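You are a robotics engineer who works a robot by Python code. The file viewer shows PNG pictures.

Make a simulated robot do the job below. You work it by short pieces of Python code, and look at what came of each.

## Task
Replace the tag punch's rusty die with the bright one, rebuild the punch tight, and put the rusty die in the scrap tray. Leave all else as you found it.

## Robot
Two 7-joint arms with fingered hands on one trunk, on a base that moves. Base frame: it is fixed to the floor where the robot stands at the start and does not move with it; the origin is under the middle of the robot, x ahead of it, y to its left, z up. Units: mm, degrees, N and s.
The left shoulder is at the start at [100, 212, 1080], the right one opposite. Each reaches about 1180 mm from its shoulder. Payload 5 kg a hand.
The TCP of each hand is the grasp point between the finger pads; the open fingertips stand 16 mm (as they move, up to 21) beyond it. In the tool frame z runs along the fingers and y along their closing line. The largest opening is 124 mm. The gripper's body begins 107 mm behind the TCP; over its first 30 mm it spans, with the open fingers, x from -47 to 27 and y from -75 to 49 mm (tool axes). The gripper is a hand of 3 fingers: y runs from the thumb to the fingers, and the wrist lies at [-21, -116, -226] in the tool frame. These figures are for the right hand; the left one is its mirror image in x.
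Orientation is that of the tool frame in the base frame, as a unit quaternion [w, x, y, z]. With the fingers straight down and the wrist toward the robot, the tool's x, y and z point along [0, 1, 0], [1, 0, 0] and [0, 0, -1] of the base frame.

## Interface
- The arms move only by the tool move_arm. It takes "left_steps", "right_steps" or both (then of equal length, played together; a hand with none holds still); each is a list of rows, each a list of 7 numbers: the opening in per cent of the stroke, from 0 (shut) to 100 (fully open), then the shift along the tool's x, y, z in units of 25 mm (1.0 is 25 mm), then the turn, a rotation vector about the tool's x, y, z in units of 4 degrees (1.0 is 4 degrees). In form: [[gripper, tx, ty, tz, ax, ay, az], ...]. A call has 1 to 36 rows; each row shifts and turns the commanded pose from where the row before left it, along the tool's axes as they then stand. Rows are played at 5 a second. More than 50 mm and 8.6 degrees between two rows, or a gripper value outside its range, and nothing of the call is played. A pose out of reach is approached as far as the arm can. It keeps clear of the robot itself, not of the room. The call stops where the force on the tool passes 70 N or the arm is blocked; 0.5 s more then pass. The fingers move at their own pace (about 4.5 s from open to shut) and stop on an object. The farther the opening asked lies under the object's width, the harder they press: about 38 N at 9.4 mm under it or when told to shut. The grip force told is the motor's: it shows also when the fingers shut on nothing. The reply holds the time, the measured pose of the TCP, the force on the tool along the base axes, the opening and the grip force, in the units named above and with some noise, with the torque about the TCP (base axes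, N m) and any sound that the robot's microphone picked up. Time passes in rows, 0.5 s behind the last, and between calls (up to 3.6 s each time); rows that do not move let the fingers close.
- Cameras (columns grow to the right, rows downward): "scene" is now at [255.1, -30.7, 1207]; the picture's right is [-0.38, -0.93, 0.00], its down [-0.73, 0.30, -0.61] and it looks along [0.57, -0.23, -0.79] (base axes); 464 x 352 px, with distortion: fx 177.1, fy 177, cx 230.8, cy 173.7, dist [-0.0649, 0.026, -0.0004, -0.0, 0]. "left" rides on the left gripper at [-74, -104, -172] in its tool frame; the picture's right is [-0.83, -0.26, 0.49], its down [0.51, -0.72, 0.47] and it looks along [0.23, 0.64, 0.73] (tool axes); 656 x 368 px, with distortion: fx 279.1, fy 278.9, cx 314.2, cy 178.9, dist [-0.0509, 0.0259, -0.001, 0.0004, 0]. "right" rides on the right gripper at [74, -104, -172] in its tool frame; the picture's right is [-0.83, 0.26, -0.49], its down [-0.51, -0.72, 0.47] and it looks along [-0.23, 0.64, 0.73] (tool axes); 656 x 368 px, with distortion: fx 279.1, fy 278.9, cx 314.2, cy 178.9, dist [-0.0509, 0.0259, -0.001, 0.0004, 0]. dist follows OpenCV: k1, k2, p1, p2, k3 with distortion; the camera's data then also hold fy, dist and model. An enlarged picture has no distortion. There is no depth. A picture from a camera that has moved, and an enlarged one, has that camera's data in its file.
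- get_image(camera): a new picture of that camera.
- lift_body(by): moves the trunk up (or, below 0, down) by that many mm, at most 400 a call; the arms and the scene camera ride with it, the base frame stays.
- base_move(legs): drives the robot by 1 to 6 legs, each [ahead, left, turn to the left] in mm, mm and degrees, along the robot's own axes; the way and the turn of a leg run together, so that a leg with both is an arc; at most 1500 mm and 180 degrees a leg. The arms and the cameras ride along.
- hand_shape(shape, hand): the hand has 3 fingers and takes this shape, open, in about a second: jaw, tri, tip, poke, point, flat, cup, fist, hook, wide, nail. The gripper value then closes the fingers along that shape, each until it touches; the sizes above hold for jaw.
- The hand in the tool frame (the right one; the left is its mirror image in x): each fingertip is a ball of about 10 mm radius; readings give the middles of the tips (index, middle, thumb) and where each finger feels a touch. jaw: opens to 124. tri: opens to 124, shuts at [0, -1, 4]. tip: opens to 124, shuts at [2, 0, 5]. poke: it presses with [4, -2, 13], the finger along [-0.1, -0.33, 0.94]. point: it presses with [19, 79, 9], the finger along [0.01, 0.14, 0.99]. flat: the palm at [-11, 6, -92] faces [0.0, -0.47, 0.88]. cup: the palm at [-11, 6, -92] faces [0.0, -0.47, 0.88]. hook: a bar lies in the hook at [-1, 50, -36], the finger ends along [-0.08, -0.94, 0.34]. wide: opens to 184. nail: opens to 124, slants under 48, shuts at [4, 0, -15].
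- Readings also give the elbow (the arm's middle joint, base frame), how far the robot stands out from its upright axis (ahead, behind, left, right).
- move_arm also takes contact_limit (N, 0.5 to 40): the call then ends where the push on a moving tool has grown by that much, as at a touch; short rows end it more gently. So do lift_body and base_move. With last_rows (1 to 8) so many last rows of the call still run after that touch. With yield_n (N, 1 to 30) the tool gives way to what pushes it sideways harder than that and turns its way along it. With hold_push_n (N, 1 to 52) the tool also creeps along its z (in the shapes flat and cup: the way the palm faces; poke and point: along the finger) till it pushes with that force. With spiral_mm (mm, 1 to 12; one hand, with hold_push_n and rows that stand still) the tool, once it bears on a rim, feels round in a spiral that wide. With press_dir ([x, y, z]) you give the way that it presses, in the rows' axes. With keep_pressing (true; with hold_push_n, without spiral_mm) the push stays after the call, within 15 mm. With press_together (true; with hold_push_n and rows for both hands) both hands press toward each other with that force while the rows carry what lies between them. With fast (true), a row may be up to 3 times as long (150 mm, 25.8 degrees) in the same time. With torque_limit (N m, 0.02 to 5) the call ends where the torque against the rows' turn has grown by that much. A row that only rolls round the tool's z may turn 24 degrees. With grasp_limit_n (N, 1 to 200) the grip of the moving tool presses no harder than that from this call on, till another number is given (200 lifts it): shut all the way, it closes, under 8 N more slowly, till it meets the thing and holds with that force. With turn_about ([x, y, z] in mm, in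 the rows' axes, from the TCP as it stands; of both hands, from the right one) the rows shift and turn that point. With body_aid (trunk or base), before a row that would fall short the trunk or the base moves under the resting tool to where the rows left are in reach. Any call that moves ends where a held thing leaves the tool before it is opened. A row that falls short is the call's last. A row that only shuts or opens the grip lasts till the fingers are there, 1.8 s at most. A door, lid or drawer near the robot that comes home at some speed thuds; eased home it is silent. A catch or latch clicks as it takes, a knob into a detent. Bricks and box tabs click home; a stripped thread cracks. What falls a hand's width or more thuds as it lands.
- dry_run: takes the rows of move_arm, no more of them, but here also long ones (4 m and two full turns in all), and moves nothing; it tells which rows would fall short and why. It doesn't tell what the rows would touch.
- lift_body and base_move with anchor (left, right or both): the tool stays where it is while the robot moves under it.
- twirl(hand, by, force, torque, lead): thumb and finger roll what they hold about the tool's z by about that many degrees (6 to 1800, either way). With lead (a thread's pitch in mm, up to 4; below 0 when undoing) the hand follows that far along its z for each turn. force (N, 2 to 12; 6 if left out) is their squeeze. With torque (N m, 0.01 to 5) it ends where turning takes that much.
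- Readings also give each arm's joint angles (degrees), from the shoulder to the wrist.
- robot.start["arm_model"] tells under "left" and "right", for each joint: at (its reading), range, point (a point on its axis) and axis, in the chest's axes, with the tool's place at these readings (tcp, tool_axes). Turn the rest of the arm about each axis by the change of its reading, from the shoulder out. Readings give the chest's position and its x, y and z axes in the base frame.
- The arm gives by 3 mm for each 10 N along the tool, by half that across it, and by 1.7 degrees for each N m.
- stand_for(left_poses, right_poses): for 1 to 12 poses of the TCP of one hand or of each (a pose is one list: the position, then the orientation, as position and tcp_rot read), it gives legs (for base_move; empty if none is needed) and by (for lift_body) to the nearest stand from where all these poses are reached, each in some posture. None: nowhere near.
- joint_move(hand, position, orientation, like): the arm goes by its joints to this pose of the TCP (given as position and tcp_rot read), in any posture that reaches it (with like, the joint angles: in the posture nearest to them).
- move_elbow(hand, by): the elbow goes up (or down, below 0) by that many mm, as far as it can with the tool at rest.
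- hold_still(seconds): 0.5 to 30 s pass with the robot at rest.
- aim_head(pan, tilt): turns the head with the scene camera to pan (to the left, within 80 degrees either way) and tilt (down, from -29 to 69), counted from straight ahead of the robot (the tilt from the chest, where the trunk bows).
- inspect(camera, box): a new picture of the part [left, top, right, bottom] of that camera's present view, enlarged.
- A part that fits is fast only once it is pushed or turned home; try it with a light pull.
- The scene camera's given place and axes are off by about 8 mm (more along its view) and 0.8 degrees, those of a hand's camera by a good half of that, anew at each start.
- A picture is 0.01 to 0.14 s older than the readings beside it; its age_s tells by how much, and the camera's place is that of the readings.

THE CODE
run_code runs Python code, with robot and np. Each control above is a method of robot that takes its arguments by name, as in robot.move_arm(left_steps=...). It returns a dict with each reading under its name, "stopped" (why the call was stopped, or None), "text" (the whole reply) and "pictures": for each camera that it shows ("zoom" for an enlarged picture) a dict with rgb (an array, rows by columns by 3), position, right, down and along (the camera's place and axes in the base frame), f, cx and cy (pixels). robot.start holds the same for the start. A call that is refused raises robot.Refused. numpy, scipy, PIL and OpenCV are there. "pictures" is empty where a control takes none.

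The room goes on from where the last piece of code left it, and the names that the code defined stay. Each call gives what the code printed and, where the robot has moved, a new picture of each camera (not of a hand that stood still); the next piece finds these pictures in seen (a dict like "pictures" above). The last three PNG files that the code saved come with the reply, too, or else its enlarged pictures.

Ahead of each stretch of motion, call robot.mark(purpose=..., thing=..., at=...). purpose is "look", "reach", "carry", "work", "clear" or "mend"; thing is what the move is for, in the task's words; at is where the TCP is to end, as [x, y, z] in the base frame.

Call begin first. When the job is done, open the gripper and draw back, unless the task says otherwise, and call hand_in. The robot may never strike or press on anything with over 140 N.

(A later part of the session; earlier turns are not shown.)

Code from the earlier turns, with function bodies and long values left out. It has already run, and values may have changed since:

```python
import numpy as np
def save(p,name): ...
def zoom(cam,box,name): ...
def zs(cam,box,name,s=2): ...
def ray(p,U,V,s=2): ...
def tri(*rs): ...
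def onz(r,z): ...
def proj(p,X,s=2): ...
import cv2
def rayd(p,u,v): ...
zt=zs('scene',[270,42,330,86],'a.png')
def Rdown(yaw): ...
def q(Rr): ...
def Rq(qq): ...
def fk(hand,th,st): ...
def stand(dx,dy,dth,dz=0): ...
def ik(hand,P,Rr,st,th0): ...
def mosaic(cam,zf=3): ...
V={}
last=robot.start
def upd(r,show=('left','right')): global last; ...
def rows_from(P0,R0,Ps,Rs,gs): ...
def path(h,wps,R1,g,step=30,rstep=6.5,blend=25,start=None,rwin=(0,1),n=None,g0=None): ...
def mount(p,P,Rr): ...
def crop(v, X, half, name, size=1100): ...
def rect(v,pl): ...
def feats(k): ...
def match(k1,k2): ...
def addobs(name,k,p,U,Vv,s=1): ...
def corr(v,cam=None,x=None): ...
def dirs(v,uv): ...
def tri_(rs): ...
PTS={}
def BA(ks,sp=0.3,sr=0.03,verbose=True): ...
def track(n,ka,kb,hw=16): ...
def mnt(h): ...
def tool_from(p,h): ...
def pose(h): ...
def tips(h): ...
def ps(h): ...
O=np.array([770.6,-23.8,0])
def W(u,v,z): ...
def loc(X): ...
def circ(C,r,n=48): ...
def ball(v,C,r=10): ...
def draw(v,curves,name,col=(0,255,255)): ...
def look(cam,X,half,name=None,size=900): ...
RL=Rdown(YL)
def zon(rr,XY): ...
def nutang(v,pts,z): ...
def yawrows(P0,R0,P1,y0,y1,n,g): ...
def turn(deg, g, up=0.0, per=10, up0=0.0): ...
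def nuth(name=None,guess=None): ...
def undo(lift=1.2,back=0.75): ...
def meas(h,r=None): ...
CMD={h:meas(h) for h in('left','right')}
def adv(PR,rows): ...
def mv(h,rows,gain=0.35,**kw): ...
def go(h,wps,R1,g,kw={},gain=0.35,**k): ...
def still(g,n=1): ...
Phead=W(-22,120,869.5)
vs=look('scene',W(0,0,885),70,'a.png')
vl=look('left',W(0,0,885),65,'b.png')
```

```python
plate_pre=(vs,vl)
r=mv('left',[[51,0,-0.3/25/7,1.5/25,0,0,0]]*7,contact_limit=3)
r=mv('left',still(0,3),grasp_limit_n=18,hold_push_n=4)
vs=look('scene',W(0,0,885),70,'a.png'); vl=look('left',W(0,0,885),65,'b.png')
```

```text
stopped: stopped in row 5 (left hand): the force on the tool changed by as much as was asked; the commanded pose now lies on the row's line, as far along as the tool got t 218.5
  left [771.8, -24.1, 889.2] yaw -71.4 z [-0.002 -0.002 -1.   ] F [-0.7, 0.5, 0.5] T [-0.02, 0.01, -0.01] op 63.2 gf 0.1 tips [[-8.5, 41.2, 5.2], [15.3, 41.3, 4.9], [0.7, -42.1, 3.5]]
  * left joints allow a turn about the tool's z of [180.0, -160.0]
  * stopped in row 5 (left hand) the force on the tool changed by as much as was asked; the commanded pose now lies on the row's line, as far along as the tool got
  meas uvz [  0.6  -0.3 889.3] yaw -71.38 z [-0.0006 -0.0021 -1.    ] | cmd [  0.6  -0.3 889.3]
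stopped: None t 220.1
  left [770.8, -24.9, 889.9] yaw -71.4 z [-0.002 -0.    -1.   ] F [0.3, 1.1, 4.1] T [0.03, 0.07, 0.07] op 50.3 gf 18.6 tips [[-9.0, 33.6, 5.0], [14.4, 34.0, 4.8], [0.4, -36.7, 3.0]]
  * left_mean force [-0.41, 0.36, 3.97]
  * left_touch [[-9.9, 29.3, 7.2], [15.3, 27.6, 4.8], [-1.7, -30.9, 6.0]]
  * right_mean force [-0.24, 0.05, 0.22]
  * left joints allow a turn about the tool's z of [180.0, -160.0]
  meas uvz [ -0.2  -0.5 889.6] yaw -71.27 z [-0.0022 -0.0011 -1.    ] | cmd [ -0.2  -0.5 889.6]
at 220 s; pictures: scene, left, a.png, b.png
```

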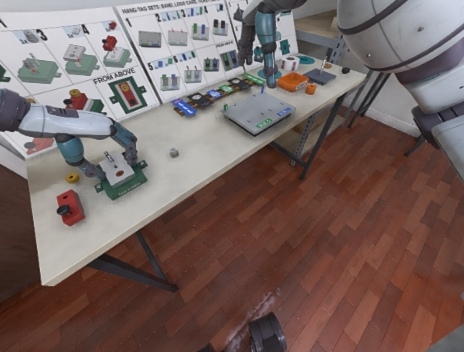

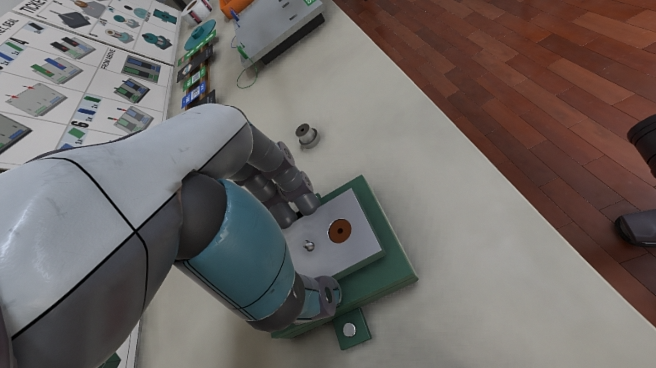

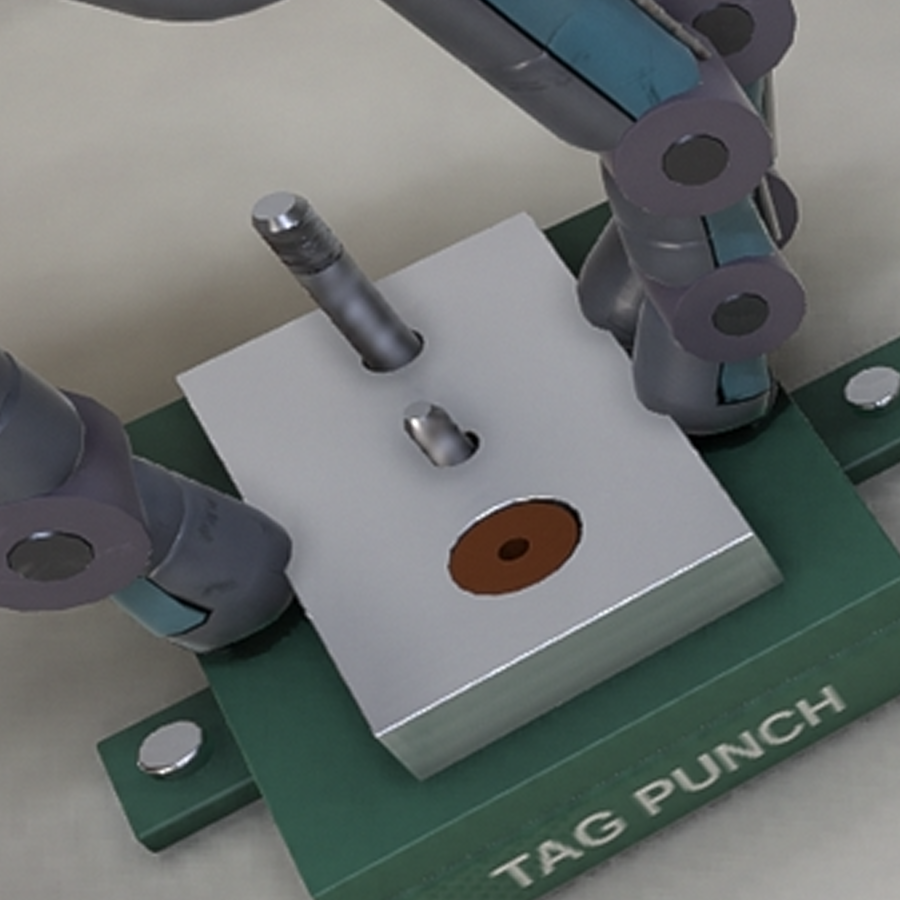

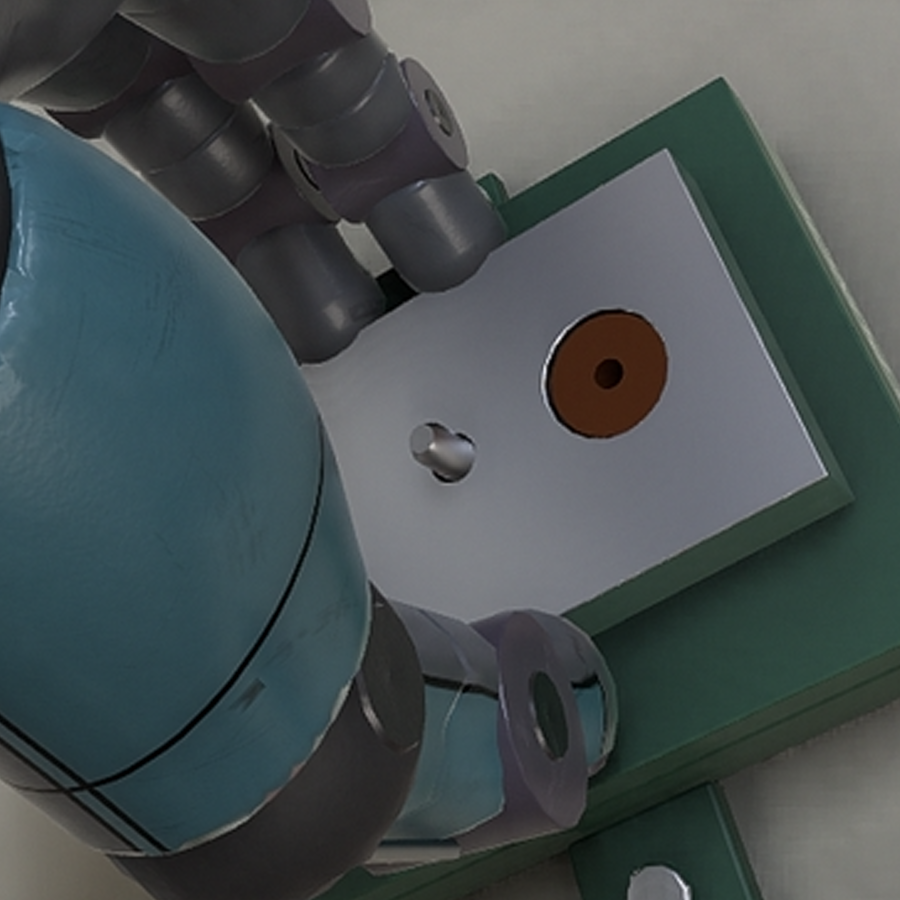

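```python
plate_grasp=CMD['left']; plate_ref=(vs,vl)
def inhand(h,box,name=None,s=2):
    z=robot.inspect(camera=h,box=box)['pictures']['zoom']; t,Rm=mnt(h); B=Rm.as_matrix()
    z=dict(z); z.update(position=t,right=B[:,0],down=B[:,1],along=B[:,2]); z=corr(z,h)
    z.update(rgb=cv2.resize(z['rgb'],None,fx=s,fy=s,interpolation=cv2.INTER_CUBIC),f=z['f']*s,cx=(z['cx']+.5)*s-.5,cy=(z['cy']+.5)*s-.5)
    if name: save(z,name)
    return z
PB=[270,180,400,290]
ih0=inhand('left',PB,'b.png')
robot.mark(purpose='carry',thing='plate of the tag punch',at=W(150,110,868).tolist())
r=go('left',[CMD['left'][0]+[0,0,17]],CMD['left'][1],0,n=6,kw=dict(contact_limit=16))
vs=look('scene',W(0,0,895),70,'a.png'); ih1=inhand('left',PB,'c.png')
```

```text
stopped: None t 221.8
  left [770.8, -26.1, 904.2] yaw -71.4 z [-0.002 -0.    -1.   ] F [1.1, 0.1, -1.8] T [-0.03, -0.02, 0.0] op 50.1 gf 18.5 tips [[-9.0, 33.6, 5.0], [14.4, 34.0, 4.8], [0.4, -36.7, 3.0]]
  * left_touch [[-9.1, 27.2, 4.6], [14.8, 27.5, 4.6], [0.1, -29.0, 3.3]]
  * left joints allow a turn about the tool's z of [180.0, -160.0]
  meas uvz [ -0.3  -1.4 904.1] yaw -71.34 z [-0.0025 -0.0012 -1.    ] | cmd [ -0.3  -0.8 905.8]
at 222 s; pictures: scene, left, b.png, a.png, c.png
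```

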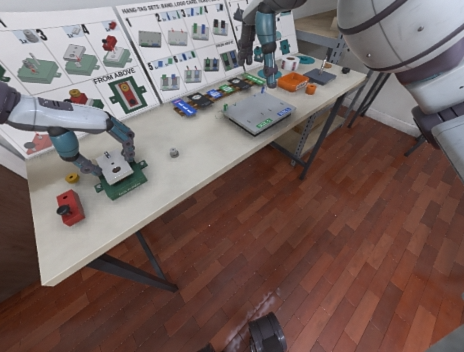

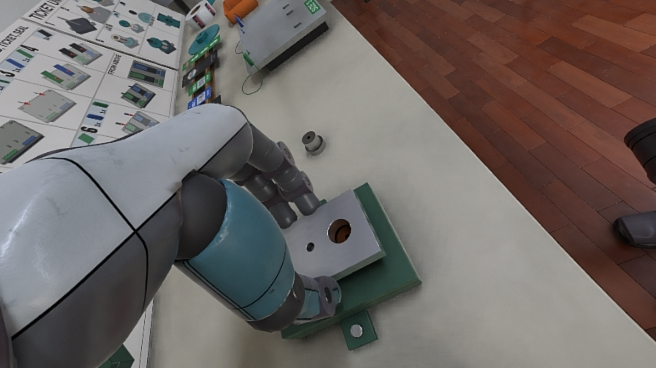

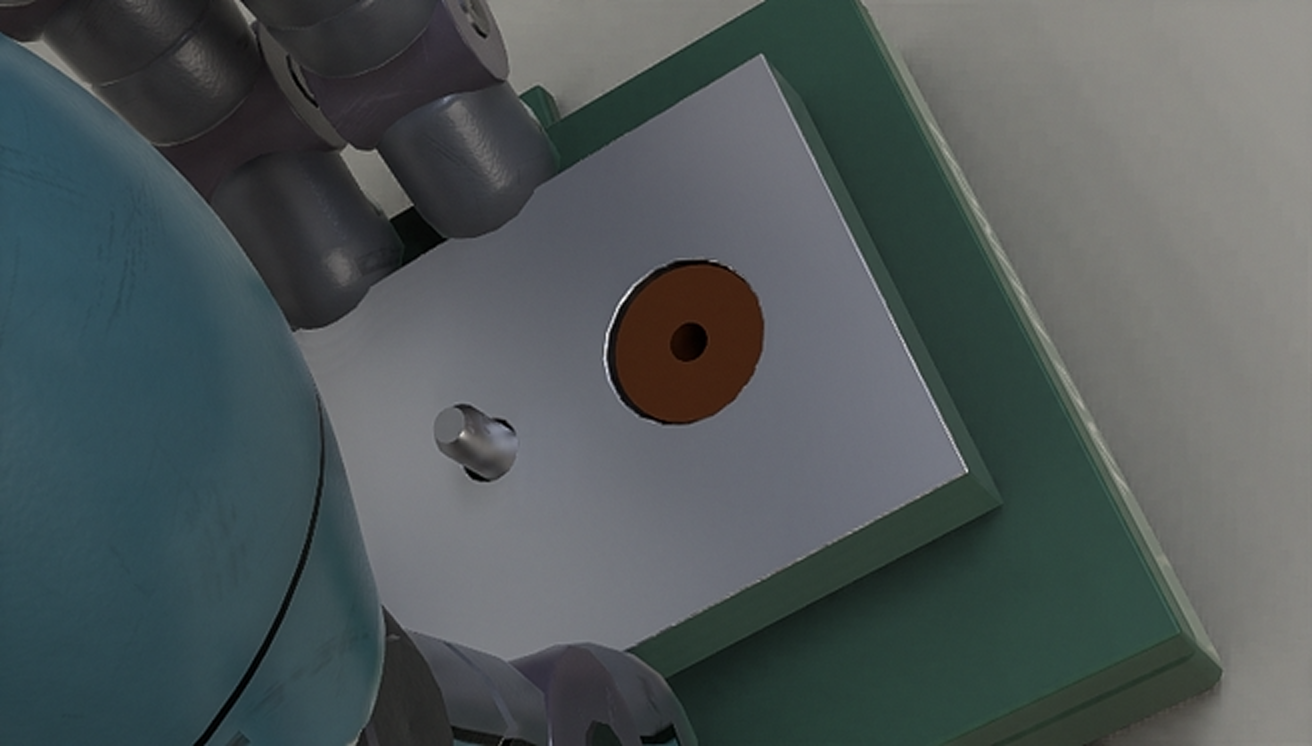

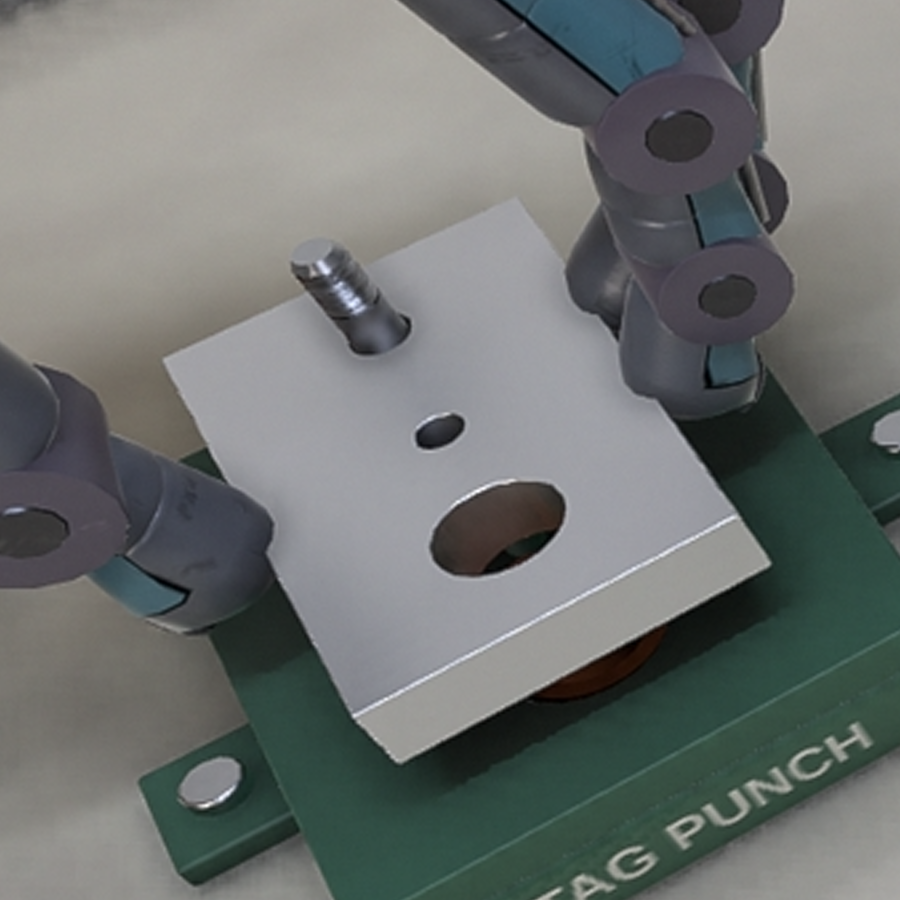

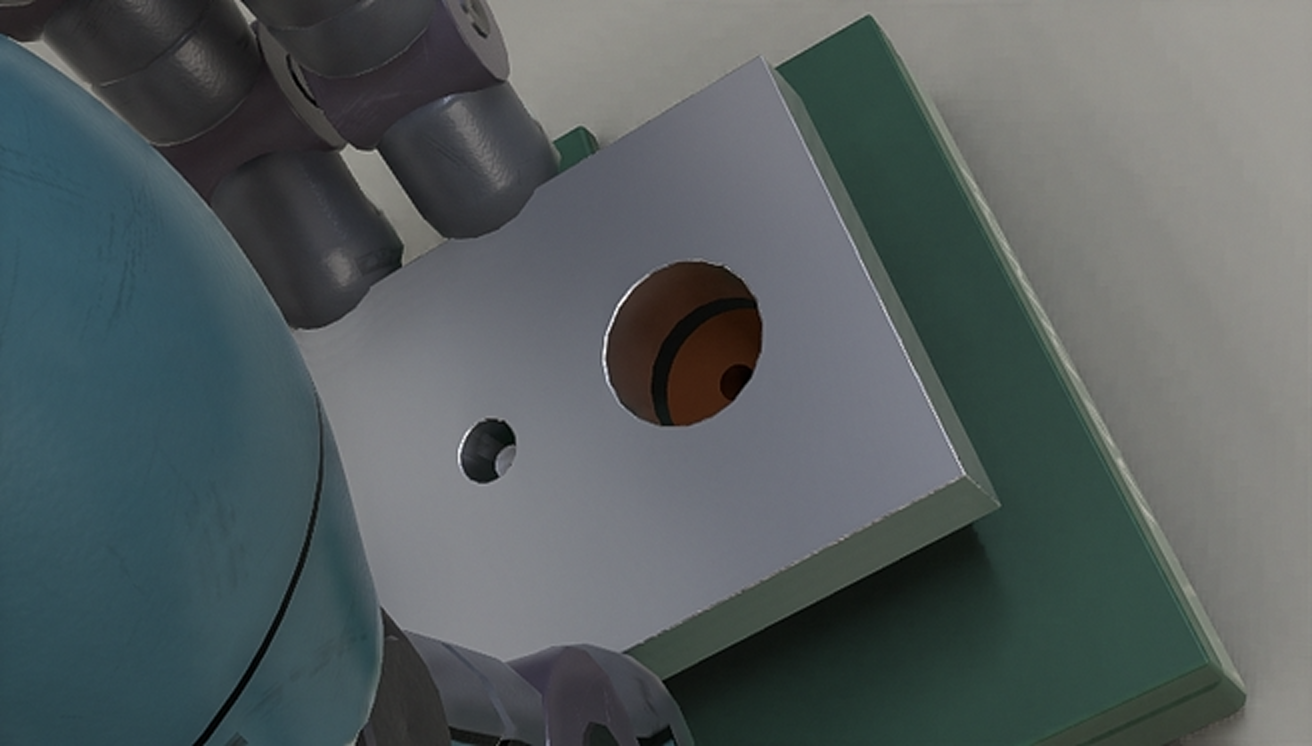

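```python
CMD['left']=(np.r_[CMD['left'][0][:2],904.4],CMD['left'][1])
robot.mark(purpose='carry',thing='plate of the tag punch',at=W(125,110,945).tolist())
r=go('left',[CMD['left'][0]+[0,0,39]],CMD['left'][1],0,n=9,kw=dict(contact_limit=12))
if not r['stopped']:
    plate_above=CMD['left']; ih2=inhand('left',PB); sc_above=look('scene',W(0,0,915),70)
    r=go('left',[W(125,110,945)],RL,0,step=22)
ih3=inhand('left',PB,'c.png'); vs=look('scene',W(-10,0,885),55,'a.png'); vl=look('left',W(-10,0,885),60,'b.png')
```

```text
stopped: None t 224.1
  left [770.2, -25.3, 944.6] yaw -71.4 z [-0.002 -0.    -1.   ] F [1.0, 0.4, -2.7] T [0.01, 0.01, 0.05] op 50.1 gf 18.1 tips [[-9.0, 33.6, 5.0], [14.4, 34.0, 4.8], [0.4, -36.7, 3.0]]
  * left_touch [[-8.7, 27.4, 4.2], [14.9, 26.7, 4.3], [-0.6, -29.1, 3.6]]
  * left joints allow a turn about the tool's z of [170.0, -170.0]
  meas uvz [ -0.2  -1.2 944. ] yaw -71.34 z [-0.0017 -0.0005 -1.    ] | cmd [ -0.2  -1.  943.6]
stopped: None t 226.6
  left [855.4, 119.7, 945.9] yaw -71.4 z [ 0.002  0.002 -1.   ] F [0.1, 0.1, -1.7] T [-0.01, 0.01, 0.02] op 50.1 gf 18.7 tips [[-9.0, 33.6, 5.0], [15.0, 33.7, 3.8], [-0.9, -36.5, 2.8]]
  * left_touch [[-8.9, 26.9, 5.1], [14.9, 26.5, 5.2], [-1.4, -29.9, 3.9]]
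  * left joints allow a turn about the tool's z of [150.0, -190.0]
  meas uvz [126.2 109.4 945.6] yaw -71.35 z [ 0.0018  0.0019 -1.    ] | cmd [125.4 109.8 945.2]
at 227 s; pictures: scene, left, c.png, a.png, b.png
```

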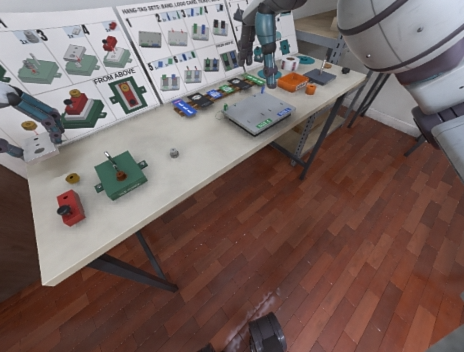

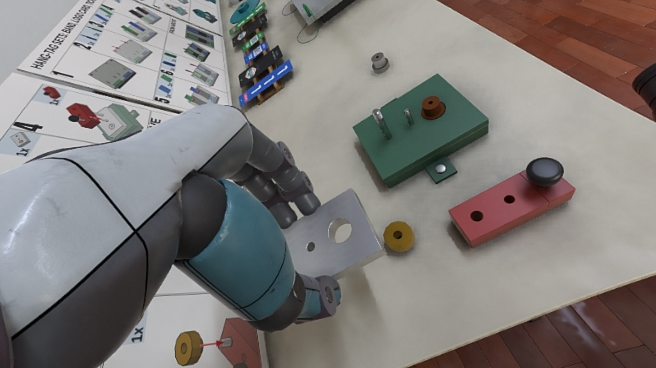

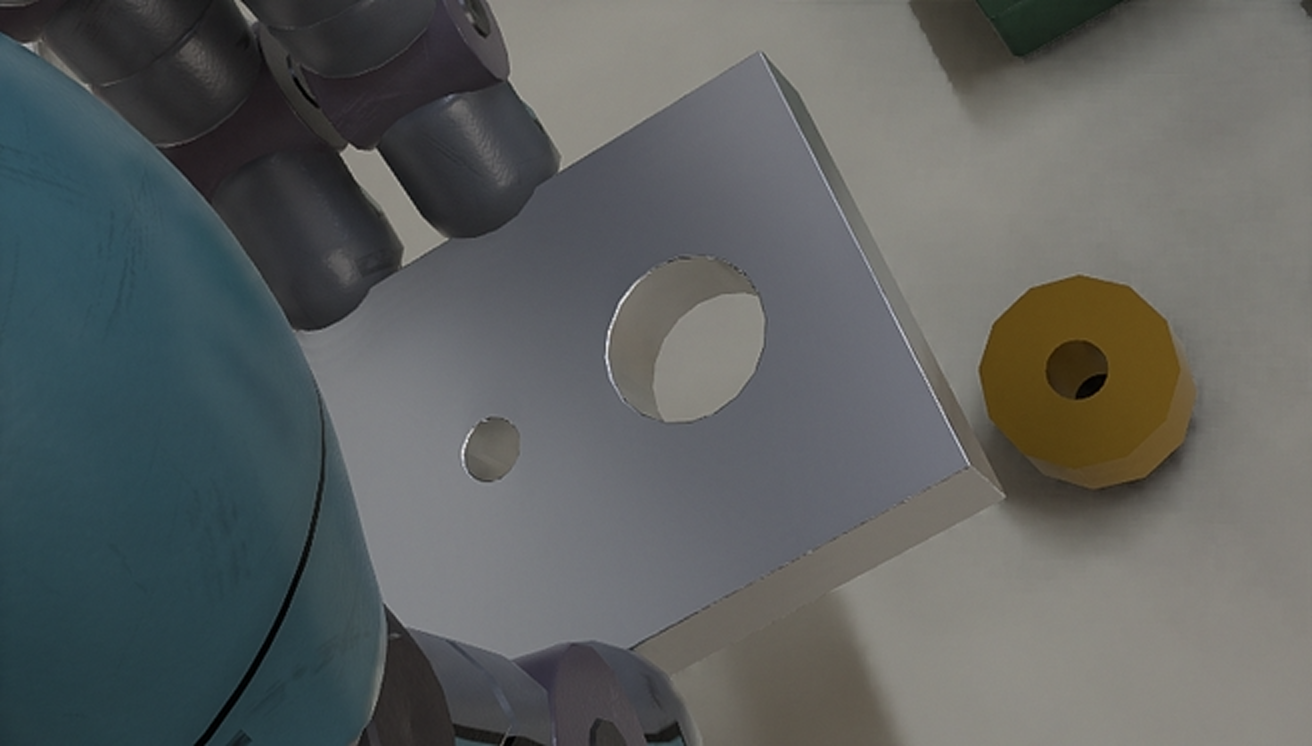

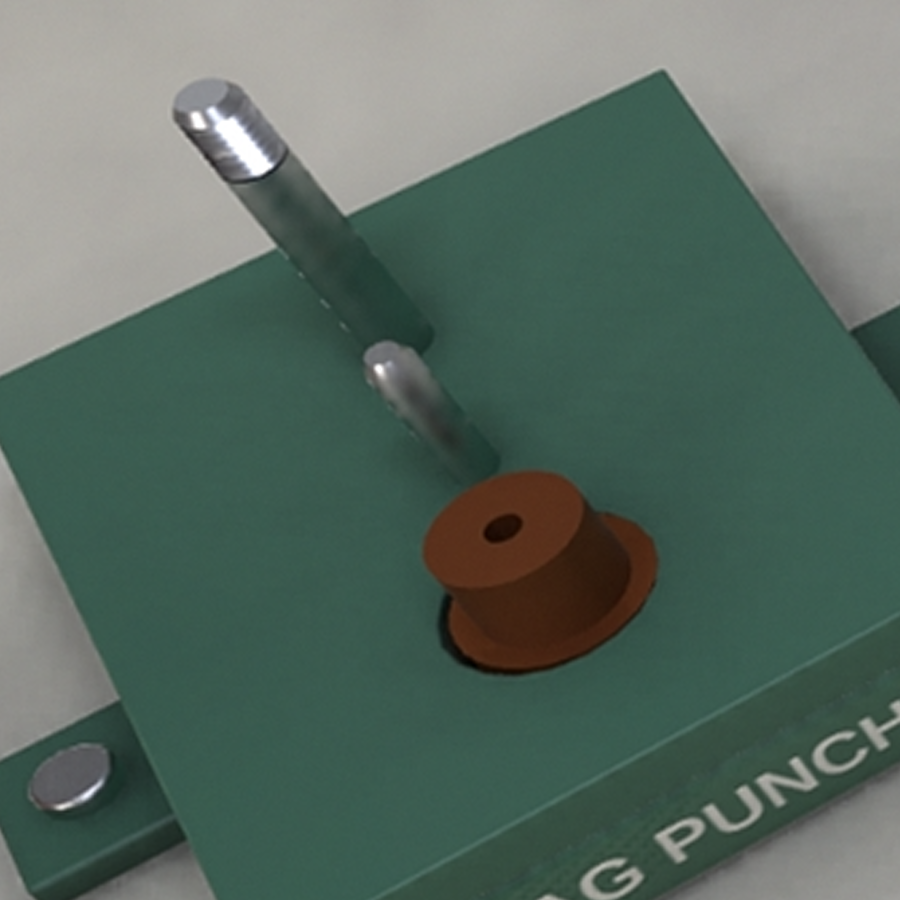

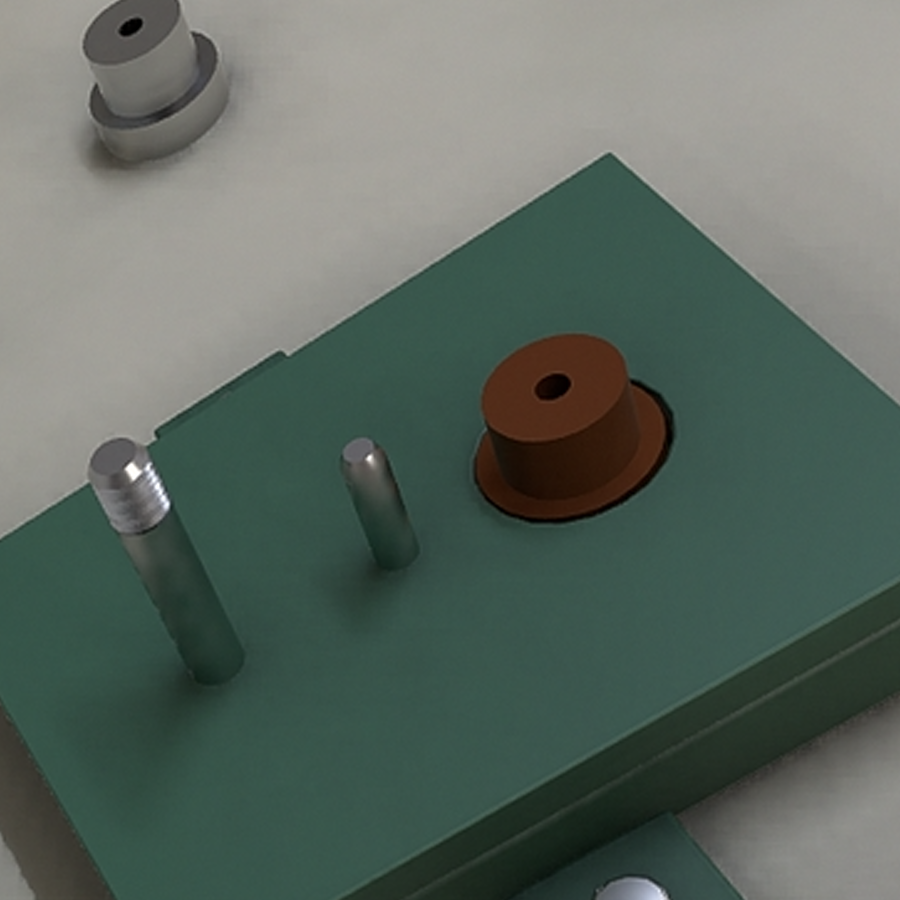

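```python
print('old die',tri(ray(vs,502,528,1),ray(vl,552,386,1))[1],loc(tri(ray(vs,502,528,1),ray(vl,552,386,1))[0]))
print('pin',loc(tri(ray(vs,382,352,1),ray(vl,360,449,1))[0]),'stud',loc(tri(ray(vs,202,95,1),ray(vl,116,456,1))[0]))
print('new die',loc(onz(ray(vl,131,27,1),869)),loc(PTS['die']))
c1=crop(corr(V['s2']),[1030,-715,865],90,'a.png',900); c2=crop(corr(V['l2']),[1030,-715,865],100,'b.png',900)
th=np.array(last['right_joint angles'])
for P,y in ((W(-26,0,950),85),(W(-26,0,889),85),(W(-26,0,889),105),([1030,-715,960],40),([1030,-715,875],40),([1030,-715,875],18),(W(-22,-141,872),85)):
    rr=ik('right',np.array(P),Rdown(y),last,th); th=rr[0]; print(np.round(P),y,rr)
print(robot.dry_run(right_steps=path('right',[W(-26,0,960),W(-26,0,889)],Rdown(90),25,start=CMD['right']))['text'])
```

```text
old die [0.3, 0.3] [-25.23705731  -0.68624954 884.        ]
pin [  0.56866105  -0.19137559 894.1       ] stud [ 28.46038085  -0.08198566 917.        ]
new die [ -21.27723046 -140.97687564  869.        ] [ -22.05292016 -141.01759172  868.4929211 ]
[746. -32. 950.] 85 (array([ 126.,   31.,  -77.,  119.,  -90.,   65., -172.]), 24.1, array([ 689., -574., 1088.]))
[746. -32. 889.] 85 (array([ 136.,   32.,  -96.,  120.,  -90.,   48., -172.]), 21.9, array([ 680., -582., 1149.]))
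[746. -32. 889.] 105 (array([ 170.,   15., -137.,  126.,  -91.,    3., -172.]), 96.8, array([ 618., -460., 1387.]))
[1030 -715  960] 40 (array([ 170.,   65., -140.,   93.,  -92.,   38., -172.]), 155.4, array([ 443., -782., 1219.]))
[1030 -715  875] 40 (array([ 166.,   63., -147.,   93.,  -94.,   28., -172.]), 143.8, array([ 460., -776., 1211.]))
[1030 -715  875] 18 (array([ 149.,   67., -120.,   84.,  -90.,   43., -172.]), 58.3, array([ 464., -789., 1149.]))
[ 795. -164.  872.] 85 (array([ 164.,   35., -135.,  126.,  -90.,   19., -172.]), 70.6, array([ 597., -613., 1312.]))
right hand would fall short: row 16, 17, 18 (row 16: joint 7 at its end (1 is at the shoulder); short by 18.0 mm and 4.0 degrees; another posture of the arm reaches the last pose; with body_aid the robot looks for a place from which the rows are in reach)
right fingertips at the last pose, as now bent (base frame): [[737.0, 39.0, 886.0], [762.0, 40.0, 885.0], [746.0, -104.0, 888.0]]
at 227 s; pictures: scene, a.png, b.png
```

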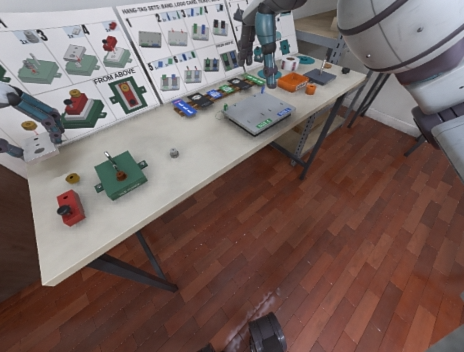

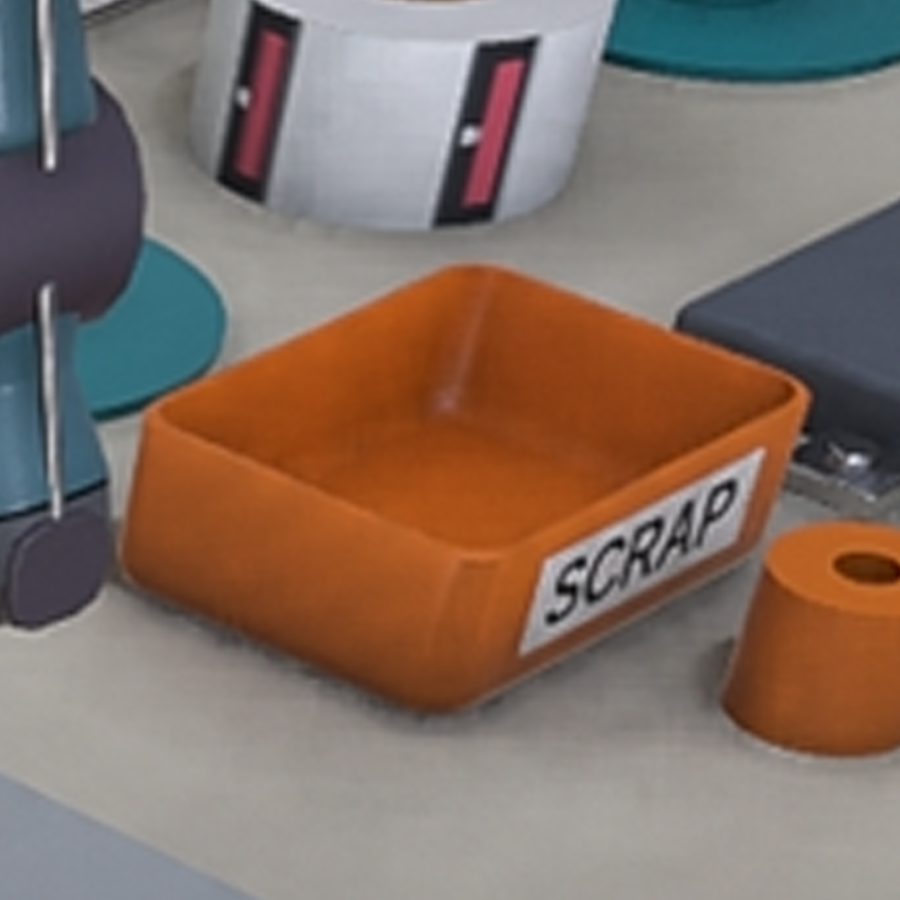

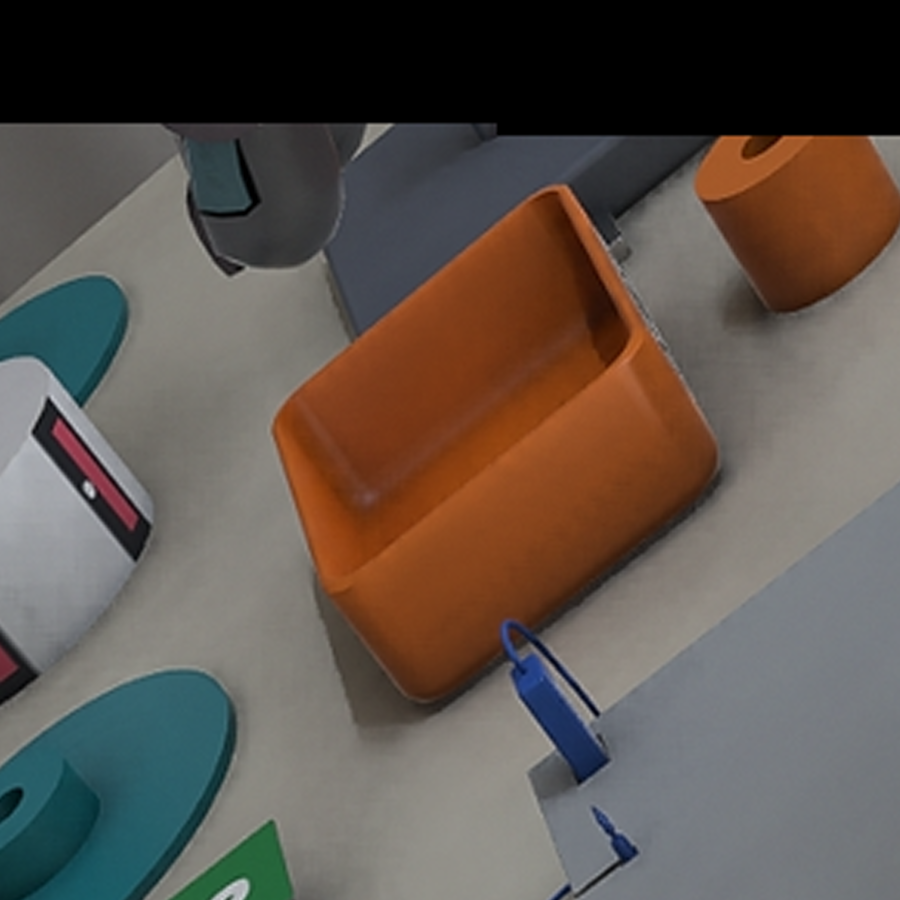

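```python
TC=[tri(ray(c1,*a_,1),ray(c2,*b_,1)) for a_,b_ in[((478,560),(640,345)),((147,412),(335,593)),((475,264),(274,425)),((808,392),(560,185))]]
print(TC); tray=np.mean([t_[0] for t_ in TC],0); print(tray,loc(tray),[loc(t_[0]).round(0) for t_ in TC])
th=np.array(last['right_joint angles'])
for P,y in ((W(-26,0,950),66),(W(-26,0,889),66),([*tray[:2],960],-15),([*tray[:2],878],-15),(W(-22,-141,872),35)):
    rr=ik('right',np.array(P),Rdown(y),last,th); th=rr[0]; print(np.round(P),y,rr)
print(robot.dry_run(right_steps=path('right',[W(-26,0,960),W(-26,0,889)],Rdown(66),25,start=CMD['right']))['text'])
print('post',onz(ray(corr(zt,'scene'),797,258),866))
```

```text
[(array([ 962.9, -670.1,  880. ]), [0.0, 0.0]), (array([1040.6, -648. ,  878.9]), [0.4, 0.4]), (array([1077.6, -750.1,  876.5]), [0.5, 0.5]), (array([ 995.3, -768.7,  879.8]), [0.5, 0.5])]
[1019.1   -709.225  878.8  ] [  16.89776531 -728.88555079  878.8       ] [array([ -24., -674.,  880.]), array([  57., -678.,  879.]), array([  59., -786.,  876.]), array([ -25., -778.,  880.])]
[746. -32. 950.] 66 (array([ 113.,   27.,  -63.,  122., -105.,   80., -157.]), 0.0, array([ 692., -551.,  997.]))
[746. -32. 889.] 66 (array([ 118.,   32.,  -77.,  123., -107.,   67., -154.]), 0.0, array([ 683., -580., 1031.]))
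[1019. -709.  960.] -15 (array([ 126.,   67.,  -77.,   84., -111.,   71., -147.]), 0.0, array([ 478., -787., 1090.]))
[1019. -709.  878.] -15 (array([ 123.,   68.,  -83.,   85., -112.,   63., -144.]), 0.0, array([ 469., -791., 1074.]))
[ 795. -164.  872.] 35 (array([ 124.,   46.,  -86.,  129., -118.,   69., -128.]), 0.0, array([ 617., -680., 1073.]))
every row is in reach
right fingertips at the last pose, as now bent (base frame): [[767.0, 36.0, 886.0], [790.0, 27.0, 885.0], [717.0, -98.0, 888.0]]
post [1031.8 -865.3  866. ]
at 227 s; pictures: scene
```

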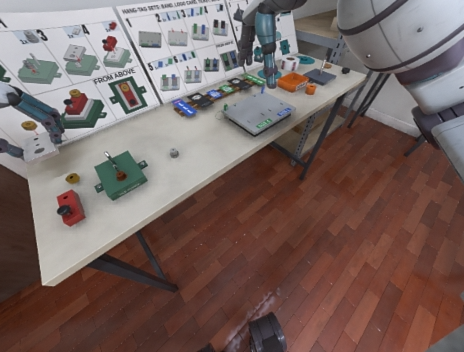

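```python
RR=Rdown(66); poff=np.array([1.2,-0.5,0])
Dold=W(-25.7,-0.5,0)
robot.mark(purpose='reach',thing='rusty die',at=(Dold+[0,0,889]).tolist())
r=upd(robot.hand_shape(shape='tip',hand='right'),('right',))
Pd=Dold-RR.apply(poff)
r=go('right',[Pd+[0,0,975],Pd+[0,0,915]],RR,25,step=30,blend=50)
vs=look('scene',W(-20,0,895),55,'a.png'); vl=look('left',W(-20,0,895),60,'b.png'); vr=look('right',W(-20,0,890),50,'c.png')
```

```text
stopped: None t 227.5
  right [820.9, -416.0, 1023.3] yaw -0.1 z [ 0.  0. -1.] F [0.4, 0.1, 0.0] T [-0.01, -0.02, -0.01] op 116.5 gf 0.0 tips [[-0.8, 71.6, 2.3], [-13.2, -3.2, -51.1], [-0.6, -72.7, 1.3]]
  * left_touch [[-7.8, 27.3, 4.9], [14.7, 26.8, 4.6], [-0.4, -28.4, 3.9]]
stopped: None t 231.4
  right [748.2, -31.8, 914.9] yaw 65.9 z [ 0.003 -0.003 -1.   ] F [-0.3, 1.3, 0.3] T [-0.02, 0.03, 0.01] op 32.1 gf 0.0 tips [[0.4, 24.8, 4.8], [-12.0, -3.9, -57.7], [1.1, -26.6, 4.1]]
  * left_touch [[-8.5, 26.7, 5.0], [15.3, 26.9, 5.6], [1.0, -28.5, 3.9]]
  * right joints allow a turn about the tool's z of [340.0, -10.0]
  meas uvz [-23.4  -0.6 914.8] yaw 65.85 z [ 0.0034 -0.0027 -1.    ] | cmd [-24.1  -0.8 914.9]
at 231 s; pictures: scene, right, a.png, b.png, c.png
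```

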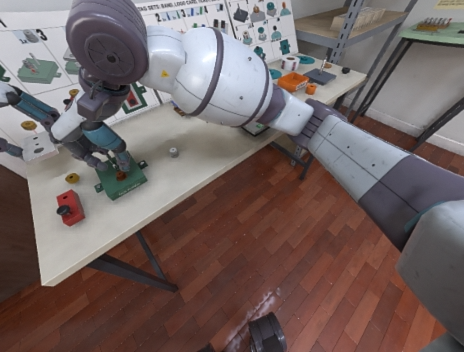

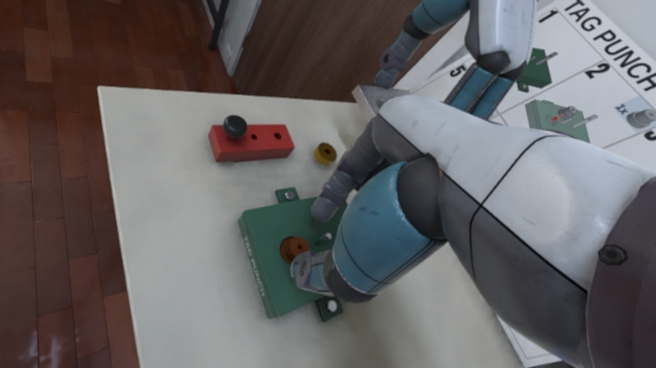

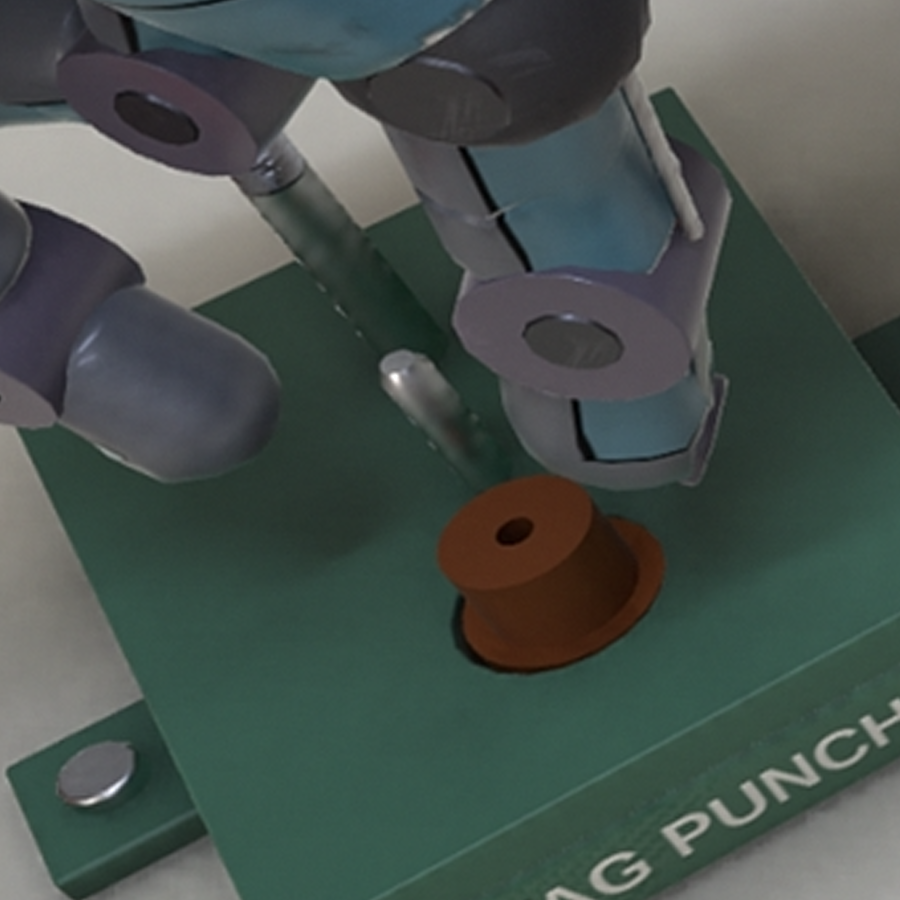

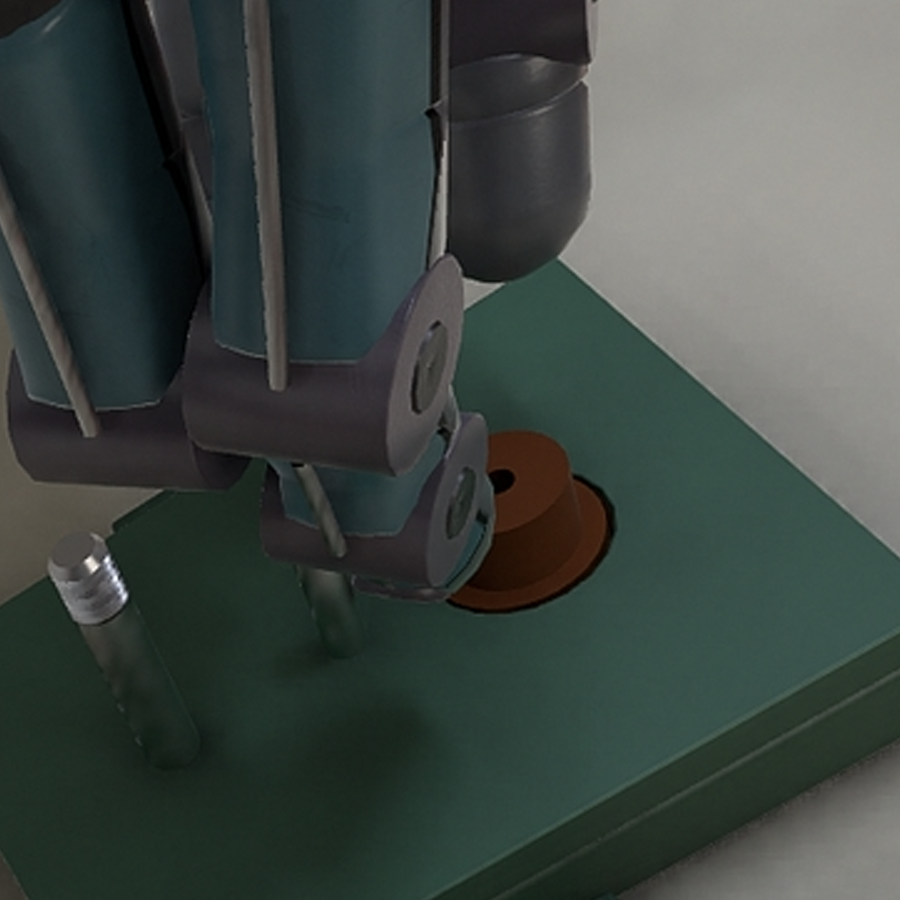

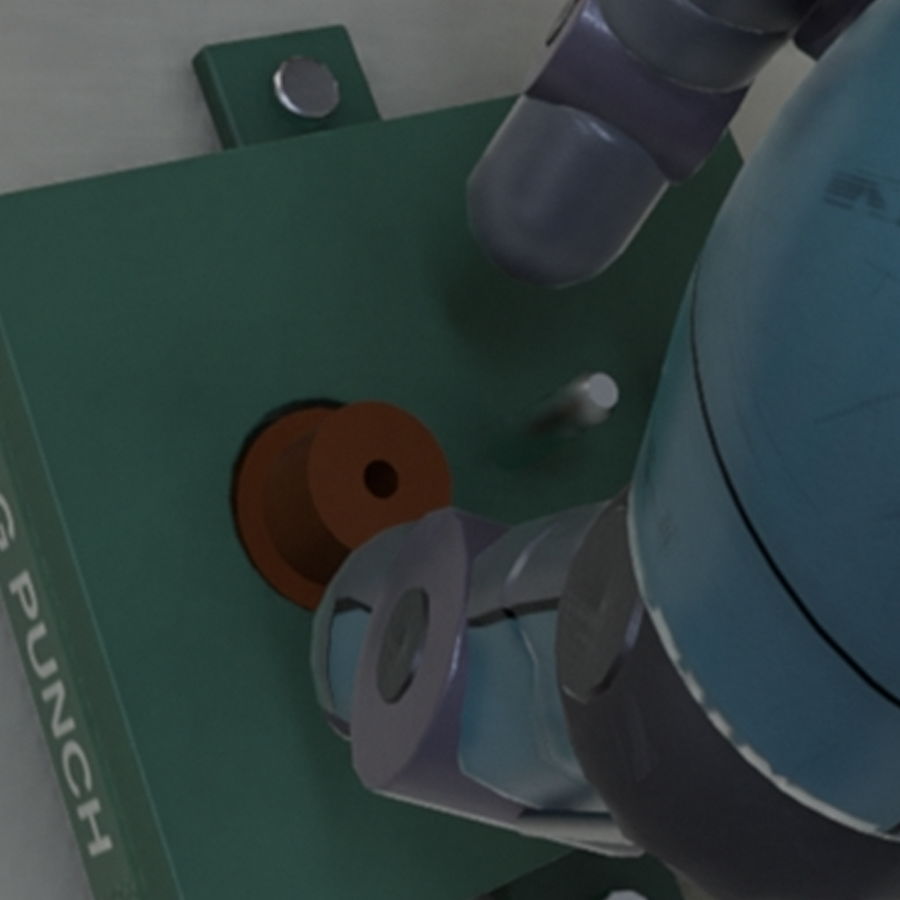

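```python
def rel(h,X):
    P,Rr=pose(h); return np.array(X)-P
Dm=onz(ray(vr,380,479,1),884); print('die by right cam',loc(Dm),'pin',loc(onz(ray(vr,602,391,1),894.5))); ps('right')
d=rel('right',Dm)-RR.apply(poff); print('offset',d.round(1), 'planned',(Pd-CMD['right'][0]).round(1))
tgt=CMD['right'][0]+np.r_[d[:2],0]; tgt[2]=895
r=go('right',[tgt],RR,23,n=5,gain=0.2,kw=dict(contact_limit=4))
if not r['stopped']:
    r=mv('right',[[23,0,0,1.5/25,0,0,0]]*7,contact_limit=3)
vs=look('scene',W(-20,0,885),50,'a.png'); vl=look('left',W(-10,0,895),60,'b.png'); vr=look('right',W(-26,0,884),40,'c.png')
```

```text
die by right cam [-26.1201229    0.13848991 884.        ] pin [ -0.56775009   0.50760204 894.5       ]
right TCP [749.1 -31.8 914.8] yaw 65.83 z [ 0.0033 -0.0027 -1.    ] pinch mid [748.  -32.3 910.3] uvz [-23.   -0.7 914.8] tips uvz [[-6.4, 17.8, 910.0], [-16.9, -11.5, 972.5], [-41.8, -19.5, 910.7]]
offset [ -2.   -0.3 -30.8] planned [  -0.3   -0.3 -914.9]
stopped: None t 232.8
  right [745.9, -33.0, 896.3] yaw 65.9 z [ 0.003 -0.003 -1.   ] F [-0.2, -0.5, -0.4] T [0.0, 0.02, 0.0] op 28.3 gf 0.2 tips [[1.9, 24.1, 5.2], [-13.2, -4.5, -57.1], [0.6, -24.7, 3.6]]
  * left_touch [[-8.6, 27.4, 4.6], [14.7, 26.6, 5.8], [0.9, -29.5, 3.3]]
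  * right joints allow a turn about the tool's z of [350.0, -10.0]
  meas uvz [-26.3  -0.8 895.2] yaw 65.82 z [ 0.0041 -0.0033 -1.    ] | cmd [-26.1  -0.5 895. ]
stopped: stopped in row 5 (right hand): the force on the tool changed by as much as was asked; the commanded pose now lies on the row's line, as far along as the tool got t 234.4
  right [746.7, -32.9, 890.3] yaw 65.9 z [ 0.003 -0.003 -1.   ] F [-0.8, -0.3, 1.6] T [0.02, -0.03, 0.0] op 28.8 gf 0.2 tips [[1.9, 24.1, 5.2], [-13.2, -4.5, -57.1], [0.6, -24.7, 3.6]]
  * left_touch [[-7.5, 27.4, 4.9], [15.0, 26.4, 4.7], [0.8, -28.8, 4.3]]
  * right_touch [[4.9, 25.7, 16.3], None, None]
  * right joints allow a turn about the tool's z of [350.0, -10.0]
  * stopped in row 5 (right hand) the force on the tool changed by as much as was asked; the commanded pose now lies on the row's line, as far along as the tool got
  meas uvz [-25.5  -1.8 890.9] yaw 65.81 z [ 0.0038 -0.0029 -1.    ] | cmd [-25.5  -1.8 890.9]
at 234 s; pictures: scene, right, a.png, b.png, c.png
```

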